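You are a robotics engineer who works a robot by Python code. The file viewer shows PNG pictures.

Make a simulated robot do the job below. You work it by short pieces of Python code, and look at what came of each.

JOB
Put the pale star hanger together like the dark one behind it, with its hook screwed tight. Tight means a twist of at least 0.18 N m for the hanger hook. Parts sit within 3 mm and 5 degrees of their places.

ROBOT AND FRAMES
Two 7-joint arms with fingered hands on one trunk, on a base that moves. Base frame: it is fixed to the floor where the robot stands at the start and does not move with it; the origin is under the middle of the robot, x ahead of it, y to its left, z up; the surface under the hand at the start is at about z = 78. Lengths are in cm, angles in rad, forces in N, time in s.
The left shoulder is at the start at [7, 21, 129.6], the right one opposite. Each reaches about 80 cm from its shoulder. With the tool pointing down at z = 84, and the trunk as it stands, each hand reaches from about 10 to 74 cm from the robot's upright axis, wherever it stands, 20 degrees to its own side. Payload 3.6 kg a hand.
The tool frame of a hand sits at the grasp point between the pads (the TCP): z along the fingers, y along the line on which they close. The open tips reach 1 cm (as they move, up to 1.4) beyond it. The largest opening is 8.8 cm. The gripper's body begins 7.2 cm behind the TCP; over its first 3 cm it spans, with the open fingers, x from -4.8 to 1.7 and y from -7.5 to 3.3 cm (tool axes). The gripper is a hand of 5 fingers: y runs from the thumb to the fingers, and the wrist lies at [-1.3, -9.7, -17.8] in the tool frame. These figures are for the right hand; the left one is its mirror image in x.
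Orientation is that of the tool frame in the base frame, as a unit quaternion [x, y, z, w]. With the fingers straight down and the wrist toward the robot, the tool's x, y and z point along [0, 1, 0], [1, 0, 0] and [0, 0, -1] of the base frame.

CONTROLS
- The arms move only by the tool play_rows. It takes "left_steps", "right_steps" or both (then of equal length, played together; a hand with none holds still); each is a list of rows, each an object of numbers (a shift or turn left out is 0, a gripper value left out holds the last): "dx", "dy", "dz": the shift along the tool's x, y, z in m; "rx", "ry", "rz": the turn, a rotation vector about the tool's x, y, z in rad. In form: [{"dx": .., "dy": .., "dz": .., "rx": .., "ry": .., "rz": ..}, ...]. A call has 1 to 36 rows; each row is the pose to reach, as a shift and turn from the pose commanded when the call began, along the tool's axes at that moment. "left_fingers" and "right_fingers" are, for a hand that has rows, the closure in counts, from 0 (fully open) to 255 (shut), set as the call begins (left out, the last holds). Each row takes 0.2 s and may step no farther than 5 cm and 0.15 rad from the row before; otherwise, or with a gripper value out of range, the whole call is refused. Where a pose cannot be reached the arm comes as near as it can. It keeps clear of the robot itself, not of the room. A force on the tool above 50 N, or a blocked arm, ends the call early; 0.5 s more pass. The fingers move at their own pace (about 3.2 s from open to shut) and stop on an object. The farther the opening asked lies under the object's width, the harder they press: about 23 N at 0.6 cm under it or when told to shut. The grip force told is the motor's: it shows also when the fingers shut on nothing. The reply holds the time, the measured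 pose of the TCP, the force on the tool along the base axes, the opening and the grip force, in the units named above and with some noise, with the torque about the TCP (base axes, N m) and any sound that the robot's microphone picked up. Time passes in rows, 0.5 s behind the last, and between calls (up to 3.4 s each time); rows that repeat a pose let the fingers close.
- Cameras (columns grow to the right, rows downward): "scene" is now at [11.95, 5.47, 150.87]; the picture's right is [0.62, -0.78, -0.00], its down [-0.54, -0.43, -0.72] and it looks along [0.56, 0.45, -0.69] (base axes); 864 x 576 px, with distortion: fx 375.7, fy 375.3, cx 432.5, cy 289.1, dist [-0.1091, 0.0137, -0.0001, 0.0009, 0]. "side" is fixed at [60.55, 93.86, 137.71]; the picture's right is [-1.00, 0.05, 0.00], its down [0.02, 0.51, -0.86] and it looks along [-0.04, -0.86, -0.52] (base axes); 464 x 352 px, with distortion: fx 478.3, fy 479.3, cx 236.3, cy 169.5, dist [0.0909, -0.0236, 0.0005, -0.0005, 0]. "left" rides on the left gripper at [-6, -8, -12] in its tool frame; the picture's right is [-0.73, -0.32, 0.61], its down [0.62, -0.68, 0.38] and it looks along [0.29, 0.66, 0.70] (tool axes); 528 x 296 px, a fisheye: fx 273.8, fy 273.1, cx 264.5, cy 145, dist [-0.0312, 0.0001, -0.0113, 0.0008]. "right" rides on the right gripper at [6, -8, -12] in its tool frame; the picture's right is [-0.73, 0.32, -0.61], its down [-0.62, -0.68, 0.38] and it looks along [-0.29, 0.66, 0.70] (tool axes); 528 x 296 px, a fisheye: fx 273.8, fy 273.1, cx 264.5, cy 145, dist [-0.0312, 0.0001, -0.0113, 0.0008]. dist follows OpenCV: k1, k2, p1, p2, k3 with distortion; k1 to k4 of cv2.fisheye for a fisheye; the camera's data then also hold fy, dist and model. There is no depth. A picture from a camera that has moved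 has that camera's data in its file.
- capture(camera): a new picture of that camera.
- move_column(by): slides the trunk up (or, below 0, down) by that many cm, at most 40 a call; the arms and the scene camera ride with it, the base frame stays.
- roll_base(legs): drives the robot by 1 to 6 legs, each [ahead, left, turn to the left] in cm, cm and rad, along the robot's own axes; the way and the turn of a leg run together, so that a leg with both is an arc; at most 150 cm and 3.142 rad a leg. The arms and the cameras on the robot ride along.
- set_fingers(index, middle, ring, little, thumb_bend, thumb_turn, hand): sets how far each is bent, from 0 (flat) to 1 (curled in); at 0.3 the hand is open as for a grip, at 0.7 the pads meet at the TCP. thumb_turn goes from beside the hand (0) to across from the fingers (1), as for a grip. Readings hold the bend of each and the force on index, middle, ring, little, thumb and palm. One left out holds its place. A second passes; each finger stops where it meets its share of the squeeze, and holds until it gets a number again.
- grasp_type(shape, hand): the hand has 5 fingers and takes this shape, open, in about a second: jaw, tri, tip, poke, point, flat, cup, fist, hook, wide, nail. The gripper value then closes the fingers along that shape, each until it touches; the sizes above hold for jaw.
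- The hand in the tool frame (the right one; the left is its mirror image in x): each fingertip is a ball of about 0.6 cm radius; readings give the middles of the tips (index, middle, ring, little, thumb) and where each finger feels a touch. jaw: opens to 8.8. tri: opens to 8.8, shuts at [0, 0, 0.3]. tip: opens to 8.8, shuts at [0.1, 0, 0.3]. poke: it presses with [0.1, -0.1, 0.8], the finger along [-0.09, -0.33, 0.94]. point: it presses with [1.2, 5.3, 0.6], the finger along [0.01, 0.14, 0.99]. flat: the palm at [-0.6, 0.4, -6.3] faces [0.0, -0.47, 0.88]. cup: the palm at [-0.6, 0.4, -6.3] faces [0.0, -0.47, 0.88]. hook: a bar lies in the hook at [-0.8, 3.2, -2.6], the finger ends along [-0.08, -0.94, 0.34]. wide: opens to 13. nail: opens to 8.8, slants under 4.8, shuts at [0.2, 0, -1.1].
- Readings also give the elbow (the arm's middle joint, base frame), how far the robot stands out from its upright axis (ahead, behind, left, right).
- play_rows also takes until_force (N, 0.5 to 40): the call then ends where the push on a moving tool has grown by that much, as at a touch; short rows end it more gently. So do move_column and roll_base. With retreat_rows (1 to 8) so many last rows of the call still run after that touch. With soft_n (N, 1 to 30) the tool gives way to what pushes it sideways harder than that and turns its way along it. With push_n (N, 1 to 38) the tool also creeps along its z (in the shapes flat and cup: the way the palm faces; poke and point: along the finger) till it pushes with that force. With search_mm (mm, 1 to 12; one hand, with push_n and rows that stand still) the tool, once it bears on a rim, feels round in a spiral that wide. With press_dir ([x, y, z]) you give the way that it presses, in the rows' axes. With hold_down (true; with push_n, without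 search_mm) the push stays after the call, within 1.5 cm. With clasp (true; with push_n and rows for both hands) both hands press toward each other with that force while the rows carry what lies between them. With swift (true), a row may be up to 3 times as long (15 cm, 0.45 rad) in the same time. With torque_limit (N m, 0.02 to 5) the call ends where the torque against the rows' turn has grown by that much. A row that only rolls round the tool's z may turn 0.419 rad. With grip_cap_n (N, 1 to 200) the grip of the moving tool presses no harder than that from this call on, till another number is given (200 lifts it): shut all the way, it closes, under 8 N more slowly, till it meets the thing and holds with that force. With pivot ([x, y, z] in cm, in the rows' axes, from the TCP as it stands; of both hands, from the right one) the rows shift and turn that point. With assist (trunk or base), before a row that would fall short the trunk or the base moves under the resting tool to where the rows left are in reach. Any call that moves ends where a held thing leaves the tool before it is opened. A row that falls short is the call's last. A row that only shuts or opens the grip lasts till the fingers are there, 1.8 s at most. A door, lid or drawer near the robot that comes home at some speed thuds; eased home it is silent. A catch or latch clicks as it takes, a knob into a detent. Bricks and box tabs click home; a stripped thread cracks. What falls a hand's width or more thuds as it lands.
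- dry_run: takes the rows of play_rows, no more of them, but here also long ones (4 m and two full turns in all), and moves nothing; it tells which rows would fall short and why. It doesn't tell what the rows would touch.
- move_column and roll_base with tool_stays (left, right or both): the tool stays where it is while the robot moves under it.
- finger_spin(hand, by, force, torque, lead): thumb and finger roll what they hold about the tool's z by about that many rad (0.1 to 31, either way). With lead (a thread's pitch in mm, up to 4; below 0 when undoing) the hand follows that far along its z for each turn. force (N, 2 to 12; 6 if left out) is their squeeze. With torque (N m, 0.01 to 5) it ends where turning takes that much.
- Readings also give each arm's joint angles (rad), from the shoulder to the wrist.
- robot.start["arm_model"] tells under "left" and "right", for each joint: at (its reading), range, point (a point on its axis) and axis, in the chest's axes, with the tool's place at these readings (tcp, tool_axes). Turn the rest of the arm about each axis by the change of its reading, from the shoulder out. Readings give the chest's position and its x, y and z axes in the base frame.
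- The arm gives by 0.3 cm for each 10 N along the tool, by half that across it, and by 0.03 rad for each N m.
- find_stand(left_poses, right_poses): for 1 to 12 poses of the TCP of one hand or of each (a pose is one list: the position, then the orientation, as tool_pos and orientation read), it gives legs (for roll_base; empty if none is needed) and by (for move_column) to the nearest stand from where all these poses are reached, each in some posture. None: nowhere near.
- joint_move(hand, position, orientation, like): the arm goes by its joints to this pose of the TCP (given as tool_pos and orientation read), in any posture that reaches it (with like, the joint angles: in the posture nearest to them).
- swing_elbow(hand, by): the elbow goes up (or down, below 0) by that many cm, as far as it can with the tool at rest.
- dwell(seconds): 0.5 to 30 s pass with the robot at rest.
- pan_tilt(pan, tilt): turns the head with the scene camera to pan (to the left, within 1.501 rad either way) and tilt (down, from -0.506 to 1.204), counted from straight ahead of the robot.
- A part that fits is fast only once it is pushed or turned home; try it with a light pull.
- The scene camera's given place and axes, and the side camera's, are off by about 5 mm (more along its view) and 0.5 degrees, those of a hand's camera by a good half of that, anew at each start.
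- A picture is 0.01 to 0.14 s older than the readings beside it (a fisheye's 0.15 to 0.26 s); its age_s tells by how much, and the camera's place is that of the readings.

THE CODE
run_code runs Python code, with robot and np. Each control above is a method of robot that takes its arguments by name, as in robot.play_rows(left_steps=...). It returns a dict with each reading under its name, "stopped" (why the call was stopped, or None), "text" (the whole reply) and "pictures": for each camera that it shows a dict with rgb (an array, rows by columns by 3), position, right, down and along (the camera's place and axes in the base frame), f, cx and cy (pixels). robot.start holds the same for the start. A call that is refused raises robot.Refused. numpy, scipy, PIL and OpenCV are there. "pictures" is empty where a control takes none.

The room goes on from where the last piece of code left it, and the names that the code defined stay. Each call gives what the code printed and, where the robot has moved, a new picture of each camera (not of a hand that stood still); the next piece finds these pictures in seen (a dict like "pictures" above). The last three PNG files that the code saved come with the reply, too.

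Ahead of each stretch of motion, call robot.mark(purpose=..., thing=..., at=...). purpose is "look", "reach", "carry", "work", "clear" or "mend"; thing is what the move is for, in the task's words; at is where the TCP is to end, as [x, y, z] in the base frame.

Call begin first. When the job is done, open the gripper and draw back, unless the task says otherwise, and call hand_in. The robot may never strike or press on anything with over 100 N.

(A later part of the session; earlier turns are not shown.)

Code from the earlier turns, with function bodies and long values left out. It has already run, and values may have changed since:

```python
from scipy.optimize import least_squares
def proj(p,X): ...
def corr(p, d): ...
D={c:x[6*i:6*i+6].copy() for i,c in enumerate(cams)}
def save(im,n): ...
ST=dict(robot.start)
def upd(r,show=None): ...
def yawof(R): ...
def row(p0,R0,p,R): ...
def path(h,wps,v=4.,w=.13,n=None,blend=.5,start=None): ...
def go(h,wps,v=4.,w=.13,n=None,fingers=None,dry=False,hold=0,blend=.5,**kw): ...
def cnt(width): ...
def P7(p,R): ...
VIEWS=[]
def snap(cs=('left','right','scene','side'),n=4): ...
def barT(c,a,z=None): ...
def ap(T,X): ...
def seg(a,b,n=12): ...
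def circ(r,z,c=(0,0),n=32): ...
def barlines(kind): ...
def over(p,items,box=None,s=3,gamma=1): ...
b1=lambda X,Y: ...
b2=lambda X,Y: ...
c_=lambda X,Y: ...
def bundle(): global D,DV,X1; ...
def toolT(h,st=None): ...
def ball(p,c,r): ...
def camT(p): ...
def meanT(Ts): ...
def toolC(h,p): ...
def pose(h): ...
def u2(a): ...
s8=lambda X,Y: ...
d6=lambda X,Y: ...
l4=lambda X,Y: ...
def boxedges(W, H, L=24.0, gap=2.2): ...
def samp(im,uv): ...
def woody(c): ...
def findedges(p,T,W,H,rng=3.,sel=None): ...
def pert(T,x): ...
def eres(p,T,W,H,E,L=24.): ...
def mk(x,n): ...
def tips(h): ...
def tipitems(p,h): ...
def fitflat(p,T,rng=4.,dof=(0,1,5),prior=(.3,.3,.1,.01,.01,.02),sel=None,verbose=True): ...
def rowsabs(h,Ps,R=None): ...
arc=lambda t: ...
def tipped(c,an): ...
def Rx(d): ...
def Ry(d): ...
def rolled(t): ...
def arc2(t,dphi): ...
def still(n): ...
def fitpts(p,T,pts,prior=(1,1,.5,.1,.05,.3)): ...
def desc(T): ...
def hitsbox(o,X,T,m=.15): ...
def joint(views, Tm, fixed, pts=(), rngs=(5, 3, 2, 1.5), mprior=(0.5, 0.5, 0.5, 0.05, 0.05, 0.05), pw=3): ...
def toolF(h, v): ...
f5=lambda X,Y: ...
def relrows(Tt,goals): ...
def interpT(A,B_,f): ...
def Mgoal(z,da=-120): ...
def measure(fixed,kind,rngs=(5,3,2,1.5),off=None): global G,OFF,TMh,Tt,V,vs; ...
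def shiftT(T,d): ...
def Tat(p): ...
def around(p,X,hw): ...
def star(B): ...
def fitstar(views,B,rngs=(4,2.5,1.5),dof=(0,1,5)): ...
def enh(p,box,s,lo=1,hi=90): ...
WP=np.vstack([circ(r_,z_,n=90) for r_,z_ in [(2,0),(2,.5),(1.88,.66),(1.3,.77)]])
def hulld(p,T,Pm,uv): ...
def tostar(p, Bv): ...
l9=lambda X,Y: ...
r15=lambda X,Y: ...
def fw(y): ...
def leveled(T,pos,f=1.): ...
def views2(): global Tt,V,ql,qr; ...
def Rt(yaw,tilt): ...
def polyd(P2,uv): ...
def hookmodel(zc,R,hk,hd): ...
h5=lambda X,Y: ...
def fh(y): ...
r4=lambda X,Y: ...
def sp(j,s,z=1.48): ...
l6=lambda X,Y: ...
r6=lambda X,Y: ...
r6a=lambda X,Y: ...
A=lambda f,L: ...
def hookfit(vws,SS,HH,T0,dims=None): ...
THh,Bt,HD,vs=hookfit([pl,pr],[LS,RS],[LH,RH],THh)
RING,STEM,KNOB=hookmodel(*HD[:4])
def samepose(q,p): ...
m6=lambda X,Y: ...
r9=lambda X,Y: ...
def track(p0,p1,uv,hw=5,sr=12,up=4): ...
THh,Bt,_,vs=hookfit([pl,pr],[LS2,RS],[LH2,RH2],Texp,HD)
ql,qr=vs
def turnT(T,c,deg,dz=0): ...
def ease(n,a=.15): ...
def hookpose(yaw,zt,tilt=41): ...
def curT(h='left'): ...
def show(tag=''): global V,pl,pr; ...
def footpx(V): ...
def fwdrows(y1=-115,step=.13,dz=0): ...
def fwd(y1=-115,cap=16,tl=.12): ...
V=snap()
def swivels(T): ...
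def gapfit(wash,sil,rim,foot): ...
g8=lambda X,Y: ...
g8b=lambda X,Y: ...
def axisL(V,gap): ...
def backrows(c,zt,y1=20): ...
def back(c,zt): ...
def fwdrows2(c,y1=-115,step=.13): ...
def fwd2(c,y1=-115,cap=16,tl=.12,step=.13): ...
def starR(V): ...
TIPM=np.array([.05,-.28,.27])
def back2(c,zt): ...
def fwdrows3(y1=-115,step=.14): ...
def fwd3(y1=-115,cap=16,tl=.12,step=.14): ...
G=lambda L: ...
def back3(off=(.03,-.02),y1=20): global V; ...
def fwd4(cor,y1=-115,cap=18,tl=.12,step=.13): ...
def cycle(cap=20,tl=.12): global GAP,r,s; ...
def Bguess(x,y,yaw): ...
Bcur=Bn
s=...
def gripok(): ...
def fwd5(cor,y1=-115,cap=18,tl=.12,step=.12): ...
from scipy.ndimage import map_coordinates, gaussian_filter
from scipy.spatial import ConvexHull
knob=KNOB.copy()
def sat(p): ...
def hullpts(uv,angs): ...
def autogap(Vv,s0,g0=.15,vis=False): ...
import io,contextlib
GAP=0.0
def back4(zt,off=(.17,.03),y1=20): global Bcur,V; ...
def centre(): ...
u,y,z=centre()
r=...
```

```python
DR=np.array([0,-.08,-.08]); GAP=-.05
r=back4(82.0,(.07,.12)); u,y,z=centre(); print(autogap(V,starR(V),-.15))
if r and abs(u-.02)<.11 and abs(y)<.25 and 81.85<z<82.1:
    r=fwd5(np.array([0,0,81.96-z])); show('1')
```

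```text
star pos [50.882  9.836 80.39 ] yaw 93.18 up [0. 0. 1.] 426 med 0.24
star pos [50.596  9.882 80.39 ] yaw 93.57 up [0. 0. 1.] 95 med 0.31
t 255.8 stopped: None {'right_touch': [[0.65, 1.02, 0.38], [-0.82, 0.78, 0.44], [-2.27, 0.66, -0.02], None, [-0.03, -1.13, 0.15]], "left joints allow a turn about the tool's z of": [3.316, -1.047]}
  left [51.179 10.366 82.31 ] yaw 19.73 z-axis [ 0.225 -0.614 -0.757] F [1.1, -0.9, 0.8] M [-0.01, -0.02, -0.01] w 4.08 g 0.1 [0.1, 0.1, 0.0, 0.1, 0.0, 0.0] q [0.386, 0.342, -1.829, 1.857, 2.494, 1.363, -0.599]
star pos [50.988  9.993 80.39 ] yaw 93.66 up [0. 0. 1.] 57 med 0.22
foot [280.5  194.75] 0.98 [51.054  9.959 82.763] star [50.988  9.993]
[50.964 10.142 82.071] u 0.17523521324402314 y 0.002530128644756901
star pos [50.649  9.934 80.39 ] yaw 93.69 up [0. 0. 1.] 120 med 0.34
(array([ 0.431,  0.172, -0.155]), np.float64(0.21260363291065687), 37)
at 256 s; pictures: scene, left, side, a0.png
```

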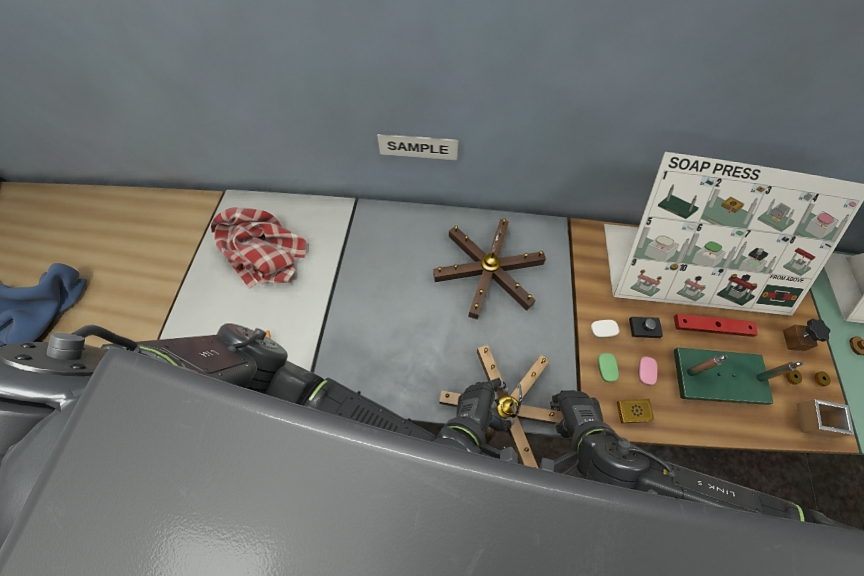

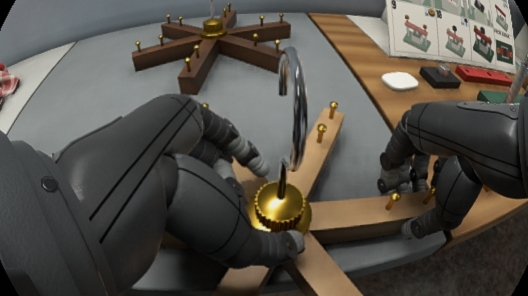

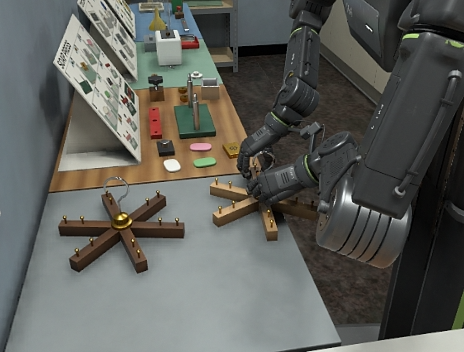

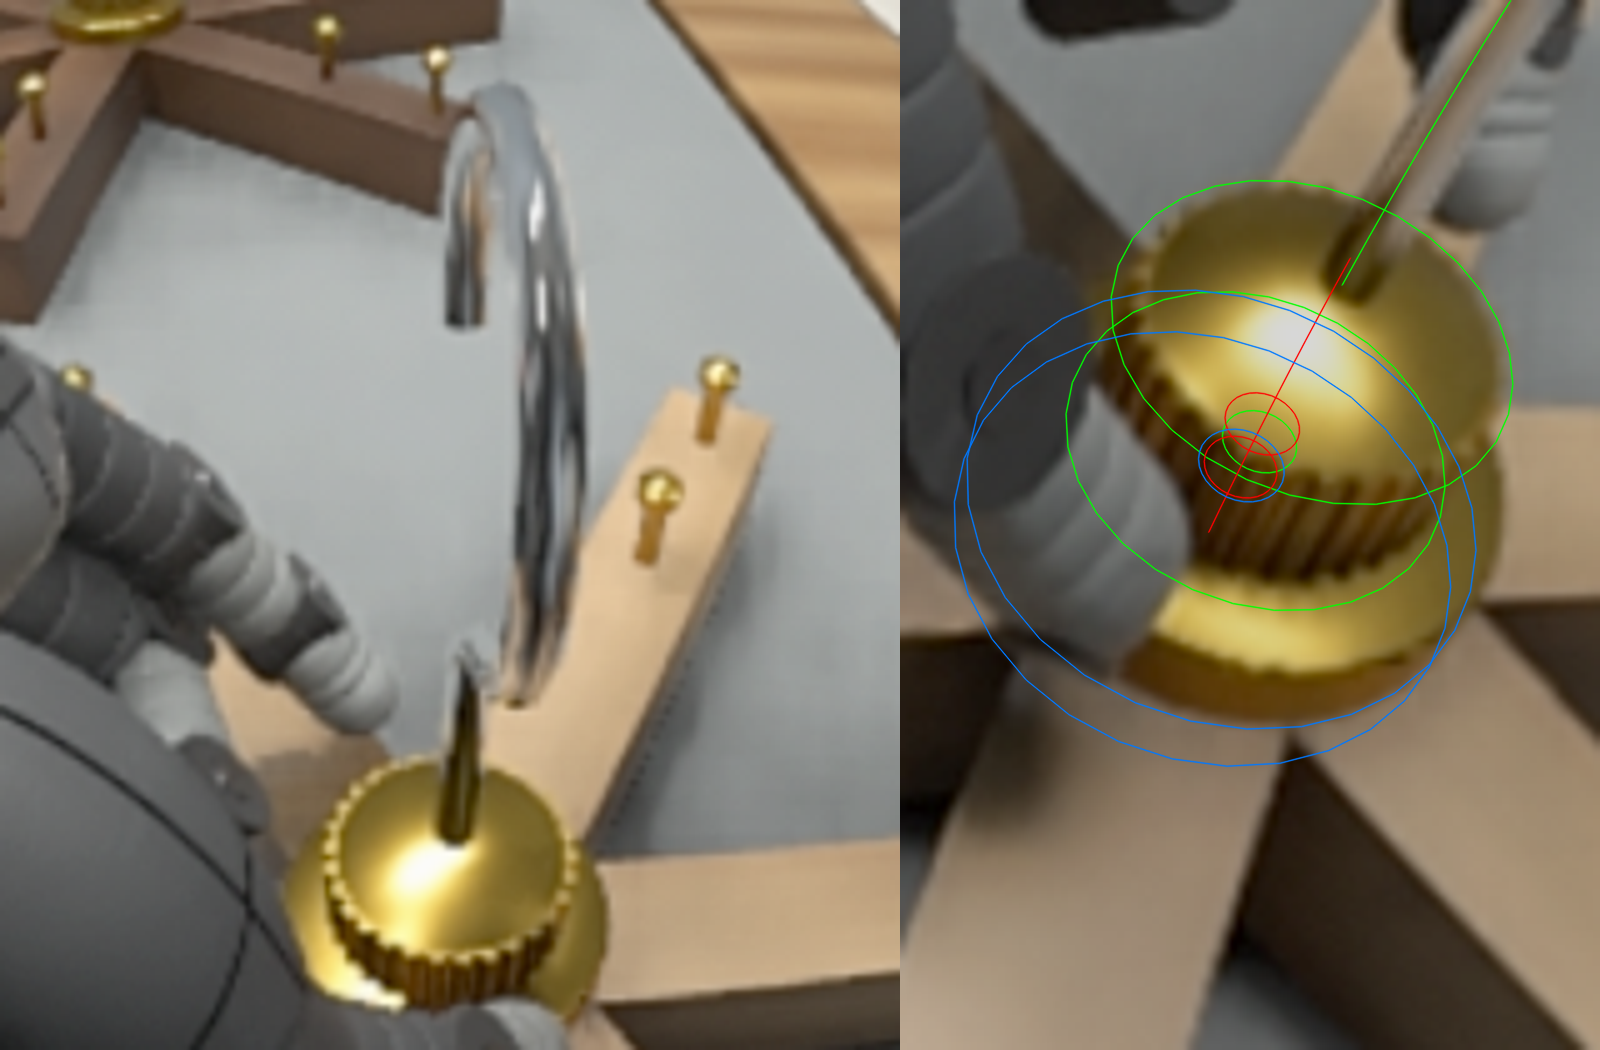

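```python
DR=np.array([0,-.05,-.05])
r=fwd5(np.array([.04,-.12,-.11])); show('1')
```

```text
t 257.9 stopped: None {'left_mean force': [0.08, 0.14, 0.53], 'left_touch': [[-0.06, 1.08, 0.25], None, None, None, [-0.01, -1.61, 0.39]], 'right_mean force': [0.15, -0.28, 1.15], 'right_touch': [[0.57, 0.98, 0.35], [-0.84, 0.82, 0.39], [-2.41, 0.61, -0.01], None, [-0.12, -1.08, 0.22]], "left joints allow a turn about the tool's z of": [3.316, -1.047]}
  left [51.12  10.053 82.185] yaw 19.77 z-axis [ 0.225 -0.616 -0.755] F [0.6, 0.4, 0.4] M [0.06, 0.02, 0.01] w 2.16 g 7.7 [7.7, 0.1, 0.0, 0.0, 7.9, 0.1] q [0.356, 0.346, -1.798, 1.854, 2.477, 1.346, -0.62]
[-0.08, 1.35, 0.3] [-0.02, -2.02, 0.21]
t 264.4 stopped: None {'left_touch': [[-0.11, 1.24, 0.35], None, None, None, [-0.15, -1.56, 0.26]], 'right_touch': [[0.47, 1.08, 0.29], [-0.82, 0.86, 0.3], [-2.27, 0.55, -0.08], None, [-0.15, -1.03, 0.22]], "left joints allow a turn about the tool's z of": [0.349, -2.094]}
  left [50.896  9.545 82.175] yaw -114.73 z-axis [-0.599  0.267 -0.755] F [0.8, 0.4, 1.8] M [0.0, 0.02, 0.01] w 2.01 g 8.2 [9.1, 0.1, 0.0, 0.0, 9.1, 0.0] q [0.976, -0.044, -1.953, 1.007, 2.243, -1.14, -1.028]
  right [51.621  0.787 79.545] yaw 12.46 z-axis [ 0.     0.001 -1.   ] F [-0.8, -1.2, 0.3] M [-0.02, 0.01, -0.01] w 1.27 g 18.1 [9.9, 4.1, 3.3, 0.0, 18.4, 0.1] q [0.18, 1.026, -1.431, 2.154, -0.387, -1.0, 1.496]
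[-0.08, 1.48, 0.42] [-0.13, -2.01, 0.17]
at 264 s; pictures: scene, left, side, a1.png
```

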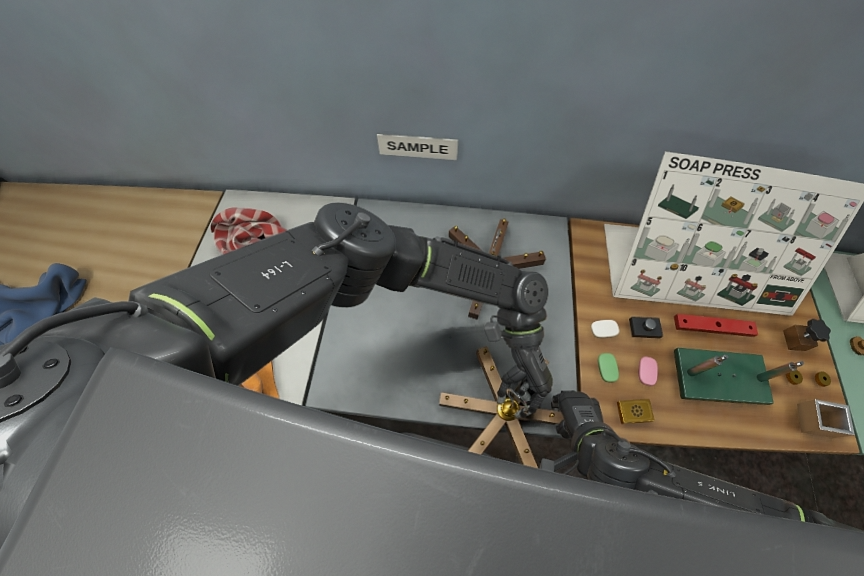

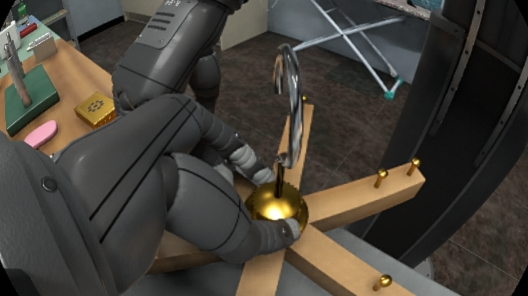

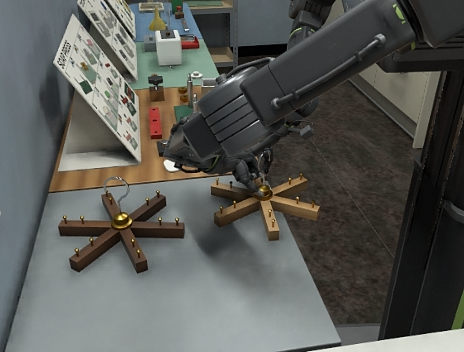

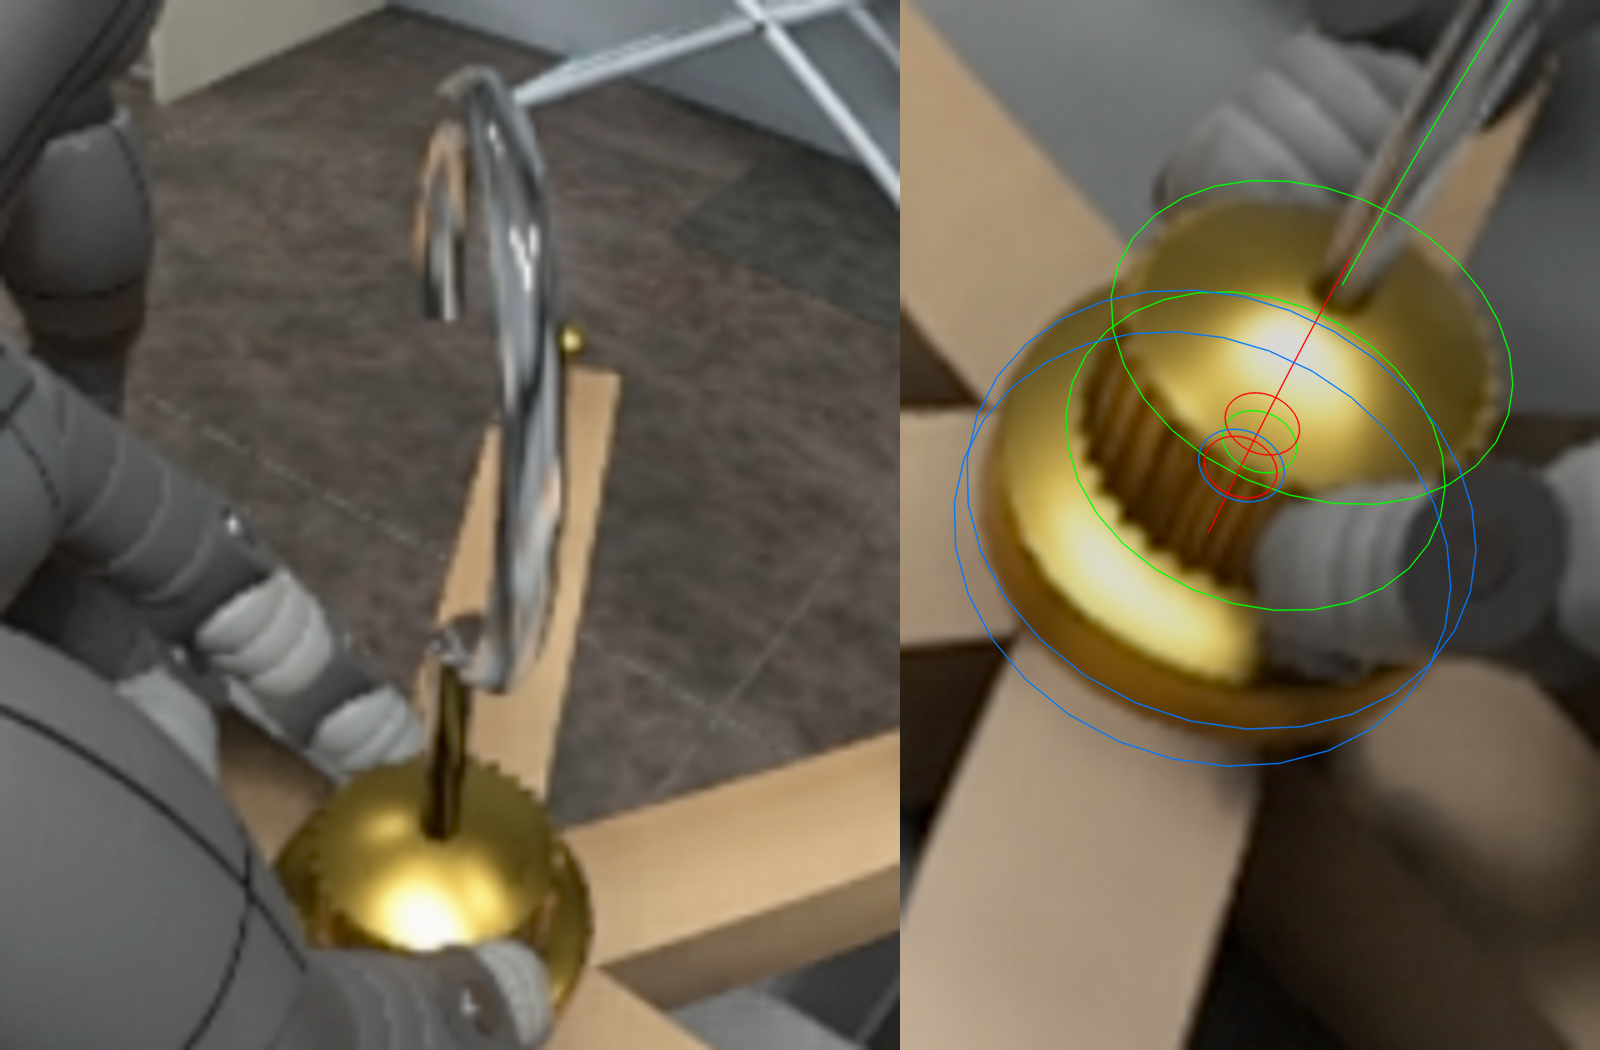

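```python
GAP=-.09
r=back4(81.95,(.07,.03)); u,y,z=centre(); s=starR(V); print(autogap(V,s,-.18))
for k in range(3): print(autogap(snap(('right',)),s,-.18))
save(np.hstack([over(samepose(qr,corr(Vv['right'],D['right'])),[],(95,15,195,120),6,.7) for Vv in (VIEWS[55],VIEWS[64],V)]),'g.png')
```

```text
star pos [50.684  9.792 80.39 ] yaw 93.51 up [0. 0. 1.] 416 med 0.25
star pos [50.47   9.936 80.39 ] yaw 94.23 up [0. 0. 1.] 90 med 0.40
t 270.6 stopped: None {'right_touch': [[0.66, 0.96, 0.36], [-0.9, 0.76, 0.43], [-2.26, 0.59, -0.01], None, [-0.05, -1.13, 0.18]], "left joints allow a turn about the tool's z of": [3.316, -1.047]}
  left [51.062  9.985 82.1  ] yaw 19.97 z-axis [ 0.228 -0.618 -0.753] F [0.9, 0.3, 0.5] M [-0.03, -0.02, 0.01] w 4.01 g 0.1 [0.0, 0.0, 0.0, 0.0, 0.1, 0.1] q [0.4, 0.33, -1.855, 1.85, 2.494, 1.381, -0.572]
star pos [50.912  9.702 80.39 ] yaw 94.11 up [0. 0. 1.] 46 med 0.15
foot [277.25 192.75] 0.95 [50.952  9.767 82.723] star [50.912  9.702]
[50.847  9.758 81.863] u 0.051055271145665805 y -0.07159848607887492
star pos [50.571  9.952 80.39 ] yaw 93.81 up [0. 0. 1.] 106 med 0.31
(array([ 0.267,  0.113, -0.158]), np.float64(0.21200900950336177), 37)
(array([ 0.266,  0.112, -0.16 ]), np.float64(0.1984897993730499), 37)
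(array([ 0.27 ,  0.112, -0.172]), np.float64(0.2876721669212543), 36)
(array([ 0.265,  0.111, -0.152]), np.float64(0.20920078880320148), 37)
at 271 s; pictures: scene, left, side, a0.png, g.png
```

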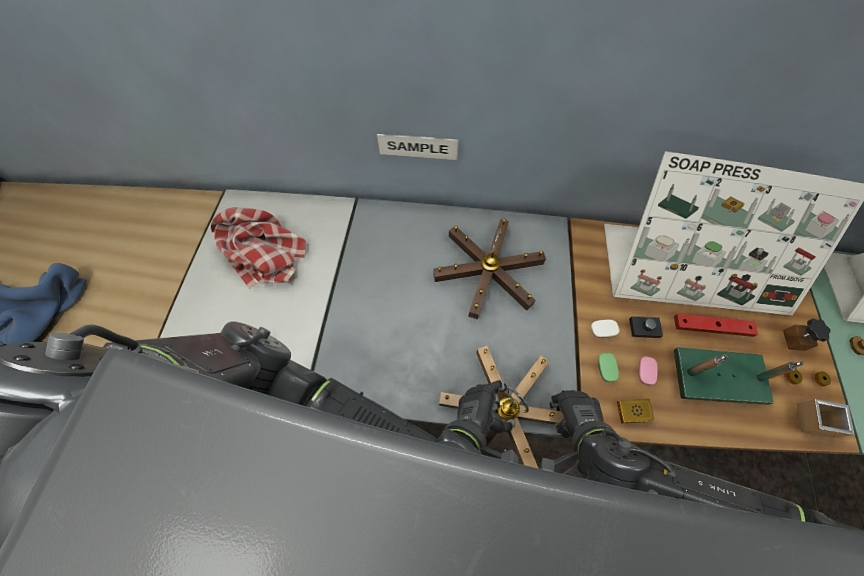

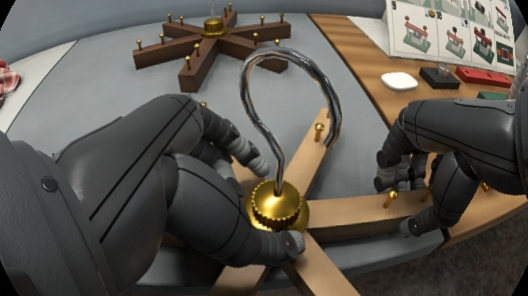

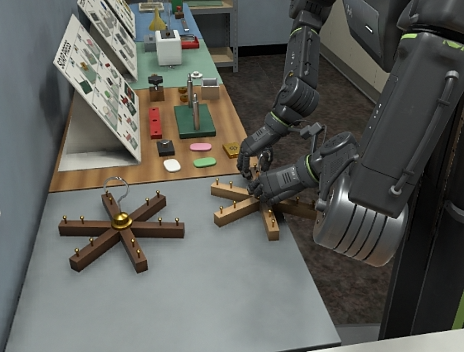

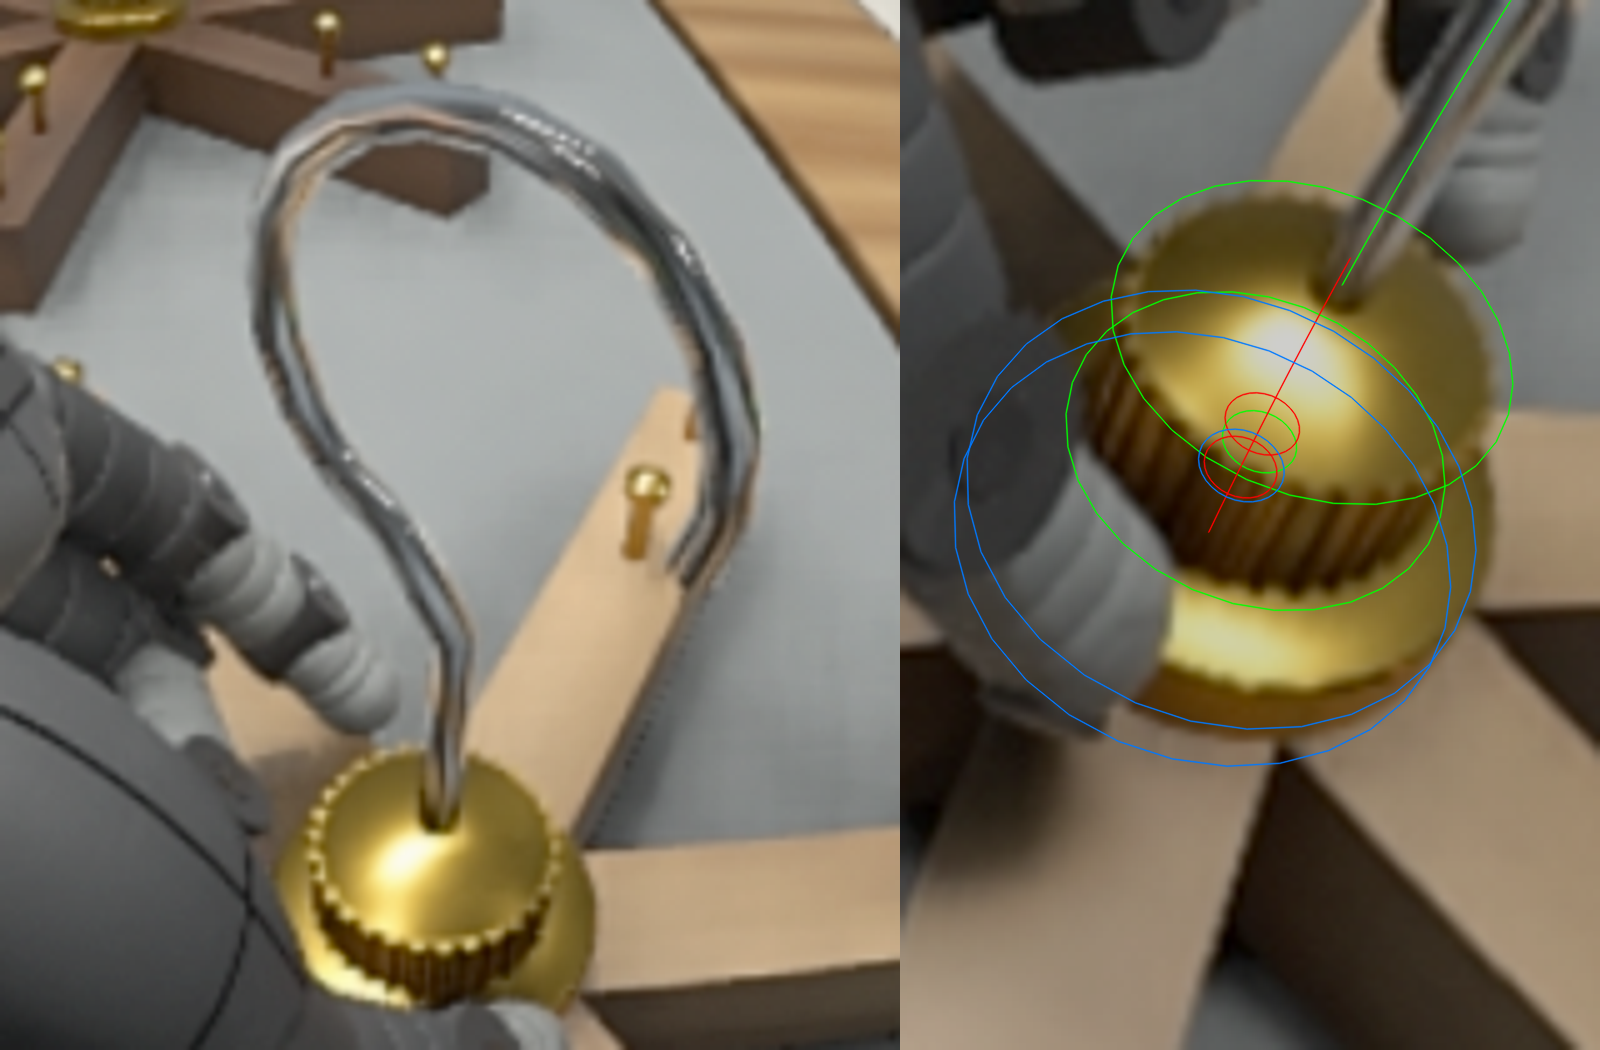

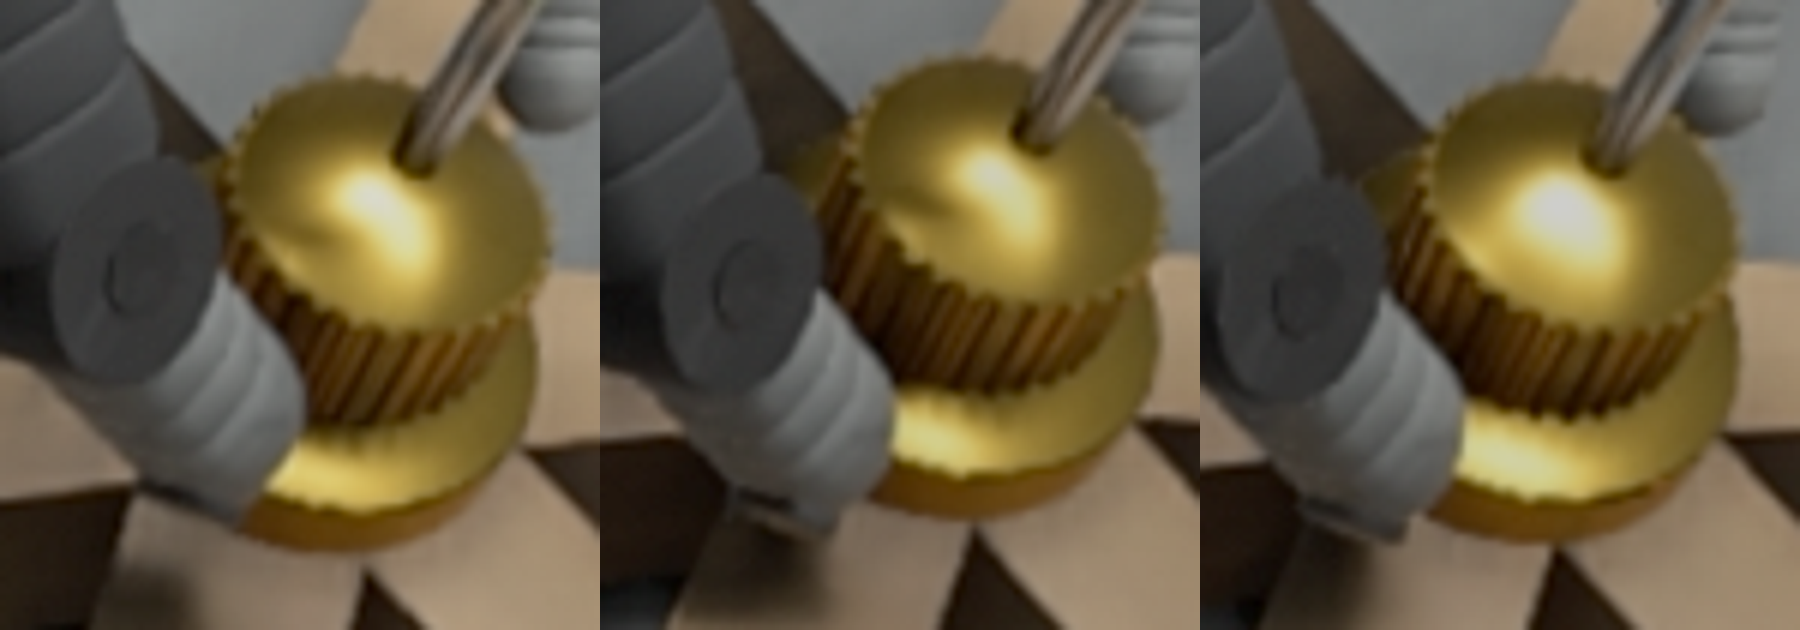

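```python
def fwd6(y1=-115,cap=18,tl=.12,step=.11):
    T0,rows=fwdrows3(y1,step); txt=robot.dry_run(left_steps=rows)['text']
    if 'every row' not in txt: print(txt); return None
    robot.mark(purpose='work',thing='hanger hook',at=[float(v) for v in T0[:3,3]])
    upd(robot.play_rows(left_steps=still(1),left_fingers=255,grip_cap_n=cap),['left']); print(ST['left_fingertips'][0],ST['left_fingertips'][4])
    if not gripok(): print('bad grip'); return None
    r=upd(robot.play_rows(left_steps=rows,torque_limit=tl),['left','right']); print(ST['left_fingertips'][0],ST['left_fingertips'][4]); return r
DR=np.array([0.03,-.03,0])
r=fwd6(); show('1')
```

```text
t 272.3 stopped: None {'left_mean force': [0.18, -0.21, 0.44], 'left_touch': [[-0.04, 1.07, 0.26], None, None, None, [0.03, -1.61, 0.29]], 'right_mean force': [0.03, -0.5, 1.41], 'right_touch': [[0.65, 1.01, 0.32], [-0.88, 0.86, 0.43], [-2.33, 0.58, 0.02], None, [-0.19, -1.18, 0.13]], "left joints allow a turn about the tool's z of": [3.316, -1.047]}
  left [51.084  9.976 82.119] yaw 19.90 z-axis [ 0.228 -0.618 -0.752] F [1.7, -1.3, 0.9] M [0.01, -0.05, -0.01] w 1.98 g 17.9 [17.8, 0.0, 0.0, 0.0, 17.2, 0.0] q [0.4, 0.33, -1.855, 1.85, 2.494, 1.379, -0.572]
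[-0.02, 1.4, 0.25] [-0.01, -1.9, 0.28]
t 275.1 stopped: stopped in row 8 (left hand): the torque grew by the amount asked; the commanded pose is now the measured one {'left_touch': [[-0.17, 1.18, 0.28], None, None, None, [0.07, -1.58, 0.4]], 'right_touch': [[0.64, 0.97, 0.34], [-0.89, 0.85, 0.38], [-2.26, 0.66, 0.04], None, [-0.08, -1.08, 0.23]], "left joints allow a turn about the tool's z of": [0.524, -0.175], 'stopped in row 8 (left hand)': 'the torque grew by the amount asked; the commanded pose is now the measured one'}
  left [51.046  9.818 82.225] yaw -17.22 z-axis [-0.193 -0.629 -0.753] F [0.8, 0.7, 0.6] M [0.01, 0.01, 0.04] w 1.89 g 17.8 [16.7, 0.0, 0.0, 0.0, 16.0, 0.0] q [0.693, 0.485, -1.965, 1.892, 2.665, 0.728, -0.824]
  right [51.615  0.802 79.56 ] yaw 12.41 z-axis [ 0.001  0.001 -1.   ] F [-0.7, 0.5, 0.8] M [0.0, 0.02, 0.0] w 1.19 g 18.4 [10.5, 4.3, 3.1, 0.0, 18.2, 0.0] q [0.18, 1.026, -1.431, 2.154, -0.387, -0.998, 1.496]
[-0.23, 1.54, 0.27] [-0.01, -1.9, 0.28]
at 275 s; pictures: scene, left, side, a1.png
```

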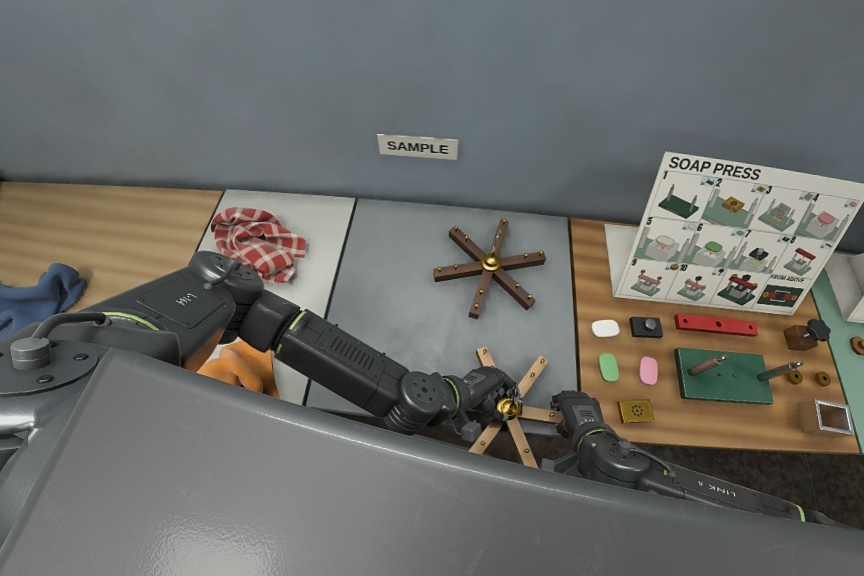

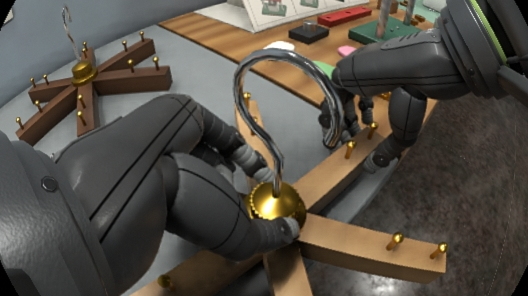

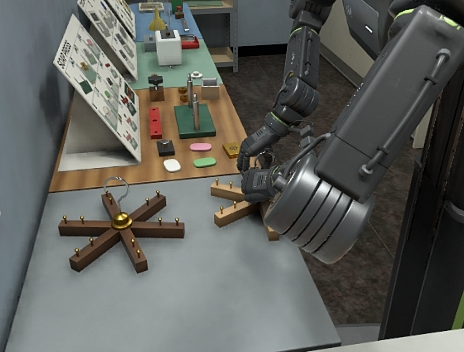

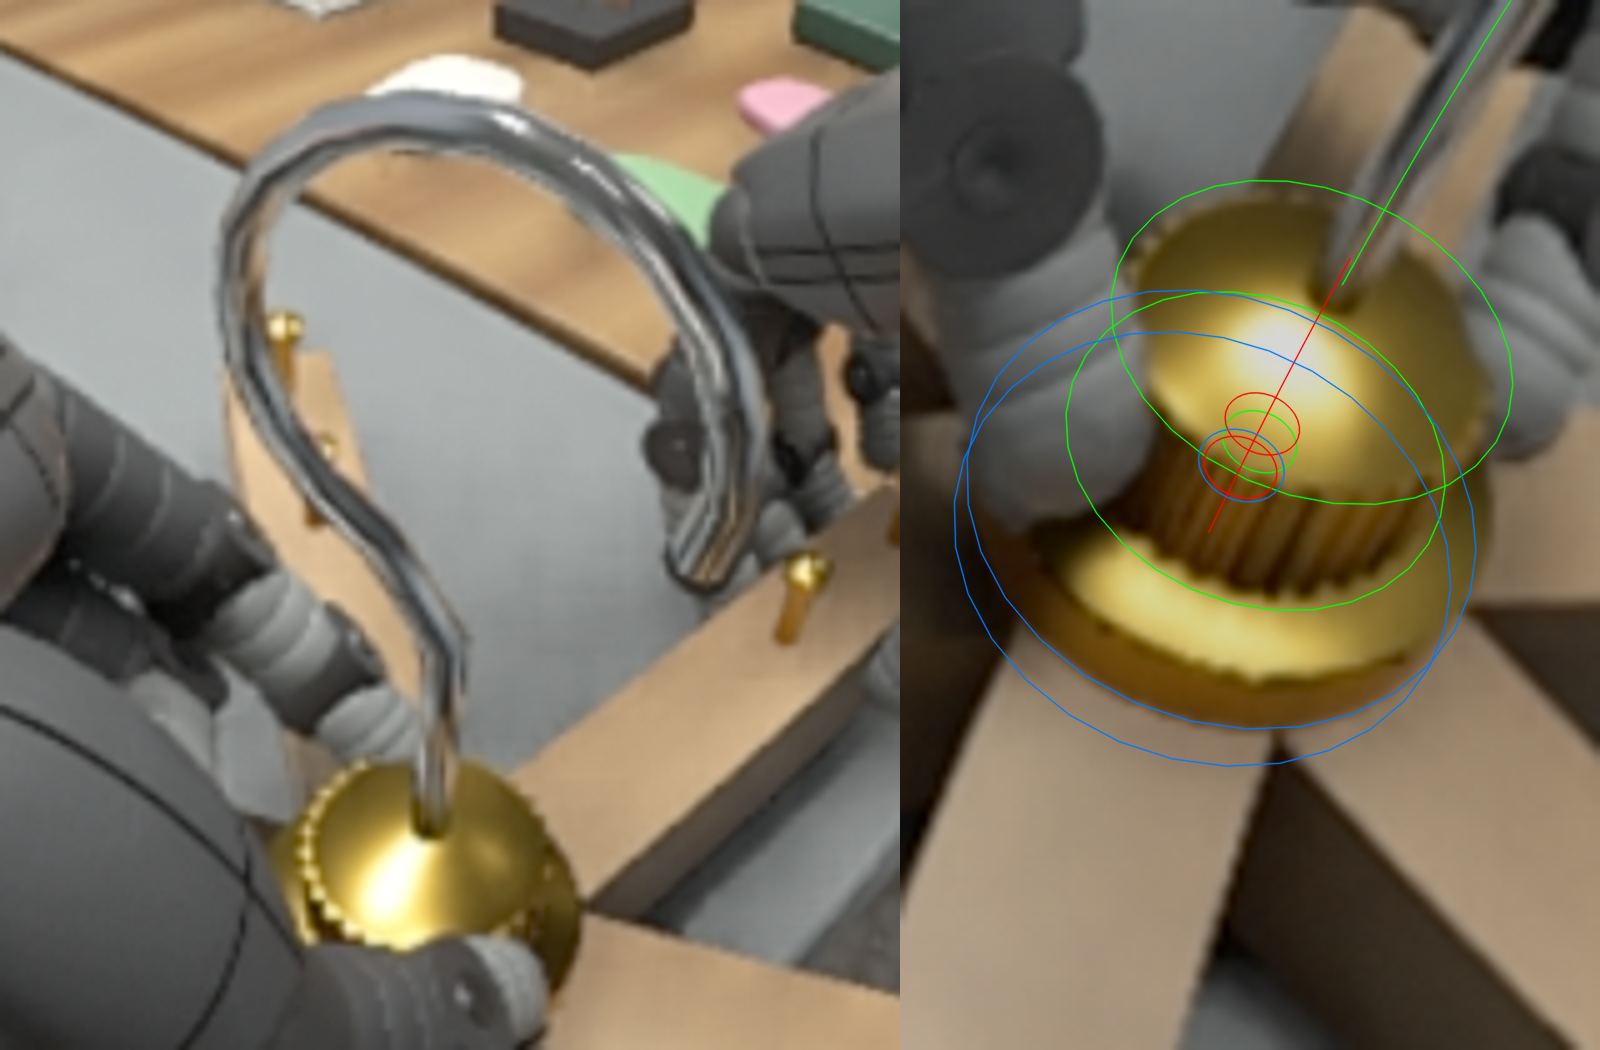

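```python
def tighten(deg,tl,step=.035):
    T0=curT(); f=np.array(ST['left_fingertips']); c=ap(T0,(f[0]+f[4])/2)[0]; n=int(np.ceil(np.radians(deg)/step))
    rows=relrows(T0,[turnT(T0,c,-deg*(k+1)/n) for k in range(n)]); txt=robot.dry_run(left_steps=rows)['text']
    if 'every row' not in txt: print(txt); return None
    robot.mark(purpose='work',thing='hanger hook',at=[float(v) for v in T0[:3,3]])
    r=upd(robot.play_rows(left_steps=rows,torque_limit=tl),['left','right']); print(ST['left_fingertips'][0],ST['left_fingertips'][4]); return r
Vseat=V
r=tighten(36,.22); show('1'); print(r['text'][-300:])
```

```text
t 280.2 stopped: None {'left_touch': [[-0.2, 1.31, 0.22], None, None, None, [0.11, -1.75, 0.57]], 'right_touch': [[0.6, 0.96, 0.32], [-0.85, 0.78, 0.3], [-2.27, 0.61, -0.04], None, [-0.12, -1.15, 0.25]], "left joints allow a turn about the tool's z of": [1.745, -0.349]}
  left [50.935  9.718 82.19 ] yaw -53.18 z-axis [-0.527 -0.395 -0.753] F [1.7, -0.6, -0.5] M [-0.01, 0.02, 0.22] w 1.87 g 17.4 [18.8, 0.0, 0.0, 0.1, 18.9, 0.1] q [1.068, 0.344, -2.211, 1.7, 2.571, 0.096, -0.688]
  right [51.599  0.797 79.55 ] yaw 12.34 z-axis [ 0.     0.001 -1.   ] F [-1.6, -0.1, 0.2] M [-0.01, 0.01, -0.06] w 1.23 g 18.3 [10.6, 3.6, 2.7, 0.0, 18.8, 0.0] q [0.18, 1.028, -1.431, 2.157, -0.386, -1.002, 1.496]
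[-0.13, 1.56, 0.28] [-0.15, -1.83, 0.25]
 z of: [1.745, -0.349]
trunk travel left (down, up): [-83.0, 11.0]
robot x, y, heading: [25.36, 18.28, 0.001]
stands out: [39.3, 26.7, 36.3, 52.4]
chest position: [25.51, 18.13, 129.38]
chest axes: [[1.0, 0.0042, -0.0018], [-0.0042, 1.0, 0.0009], [0.0018, -0.0009, 1.0]]
head pan, tilt: [0.25, 1.098]
at 280 s; pictures: scene, left, side, a1.png
```

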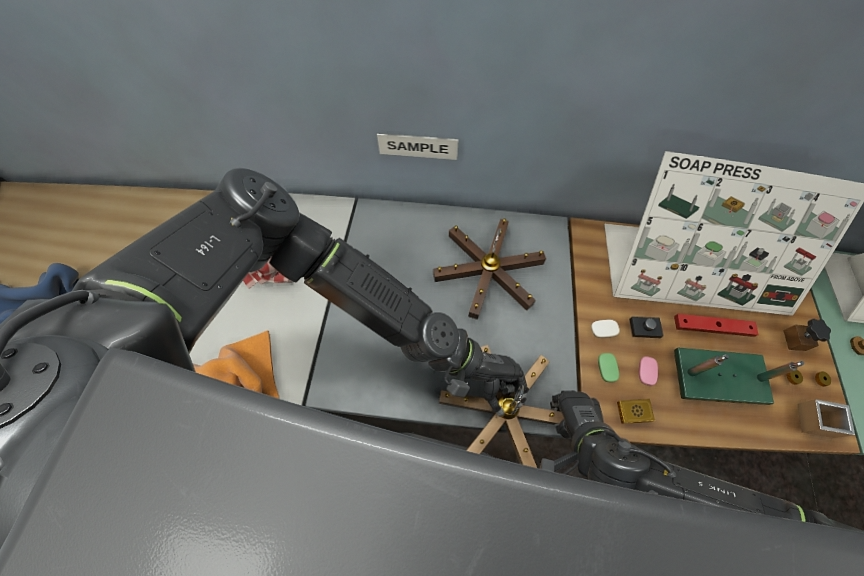

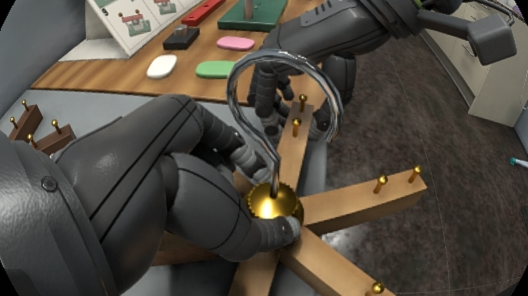

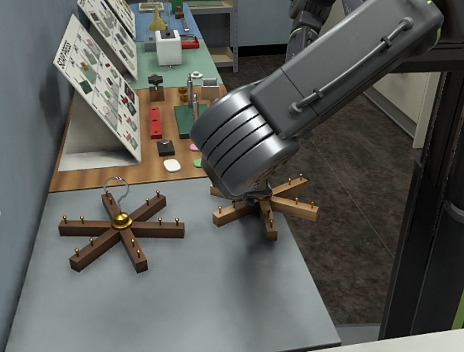

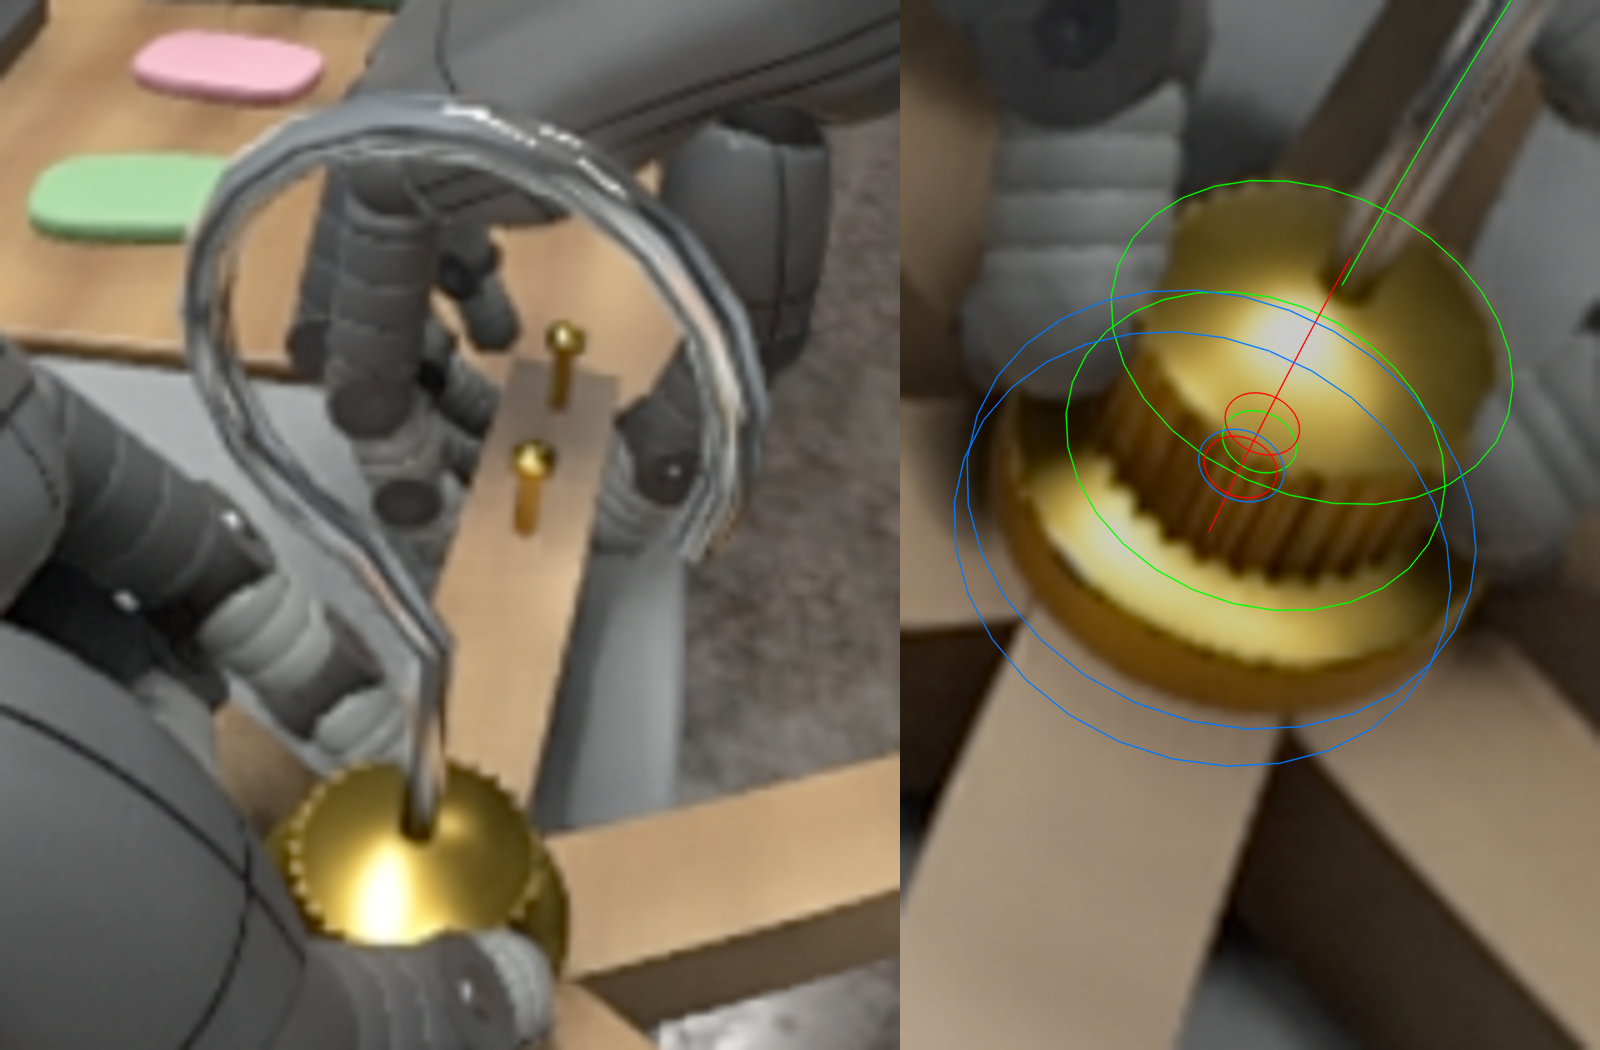

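```python
Vt1=V
def tighten(deg,tl,step=.035,dz=0):
    T0=curT(); f=np.array(ST['left_fingertips']); c=ap(T0,(f[0]+f[4])/2)[0]; n=int(np.ceil(np.radians(deg)/step))
    rows=relrows(T0,[turnT(T0,c,-deg*(k+1)/n,dz*min(1,3*(k+1)/n)) for k in range(n)]); txt=robot.dry_run(left_steps=rows)['text']
    if 'every row' not in txt: print(txt); return None
    robot.mark(purpose='work',thing='hanger hook',at=[float(v) for v in T0[:3,3]])
    r=upd(robot.play_rows(left_steps=rows,torque_limit=tl),['left','right']); print(ST['left_fingertips'][0],ST['left_fingertips'][4]); return r
r=tighten(20,.12,dz=.04); show('1'); print([l for l in r['text'].split('\n') if 'sound' in l.lower() or 'heard' in l.lower()])
```

```text
t 282.9 stopped: None {'left_touch': [[0.0, 0.37, -0.39], [0.32, 0.27, -2.4], None, None, None], 'right_touch': [[0.47, 1.2, 0.42], [-0.78, 0.83, 0.29], [-2.06, 0.35, -0.04], None, [0.15, -0.95, 0.23]], "left joints allow a turn about the tool's z of": [1.047, -0.524]}
  left [51.076  9.627 82.404] yaw -73.14 z-axis [-0.636 -0.194 -0.746] F [0.2, 0.6, 6.1] M [-0.13, 0.44, 0.13] w 0.0 g 15.5 [12.0, 2.3, 0.1, 0.0, 0.1, 6.5] q [1.042, 0.281, -2.086, 1.506, 2.367, -0.363, -0.67]
  right [51.556  0.765 79.554] yaw 12.16 z-axis [ 0.  0. -1.] F [-0.4, -1.3, 2.1] M [0.0, -0.05, -0.17] w 1.19 g 17.8 [13.6, 4.0, 1.0, 0.1, 18.1, 0.1] q [0.178, 1.026, -1.429, 2.154, -0.391, -1.002, 1.501]
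[-0.21, 0.06, 0.27] [0.01, -1.05, 0.3]
[]
at 283 s; pictures: scene, left, side, a1.png
```

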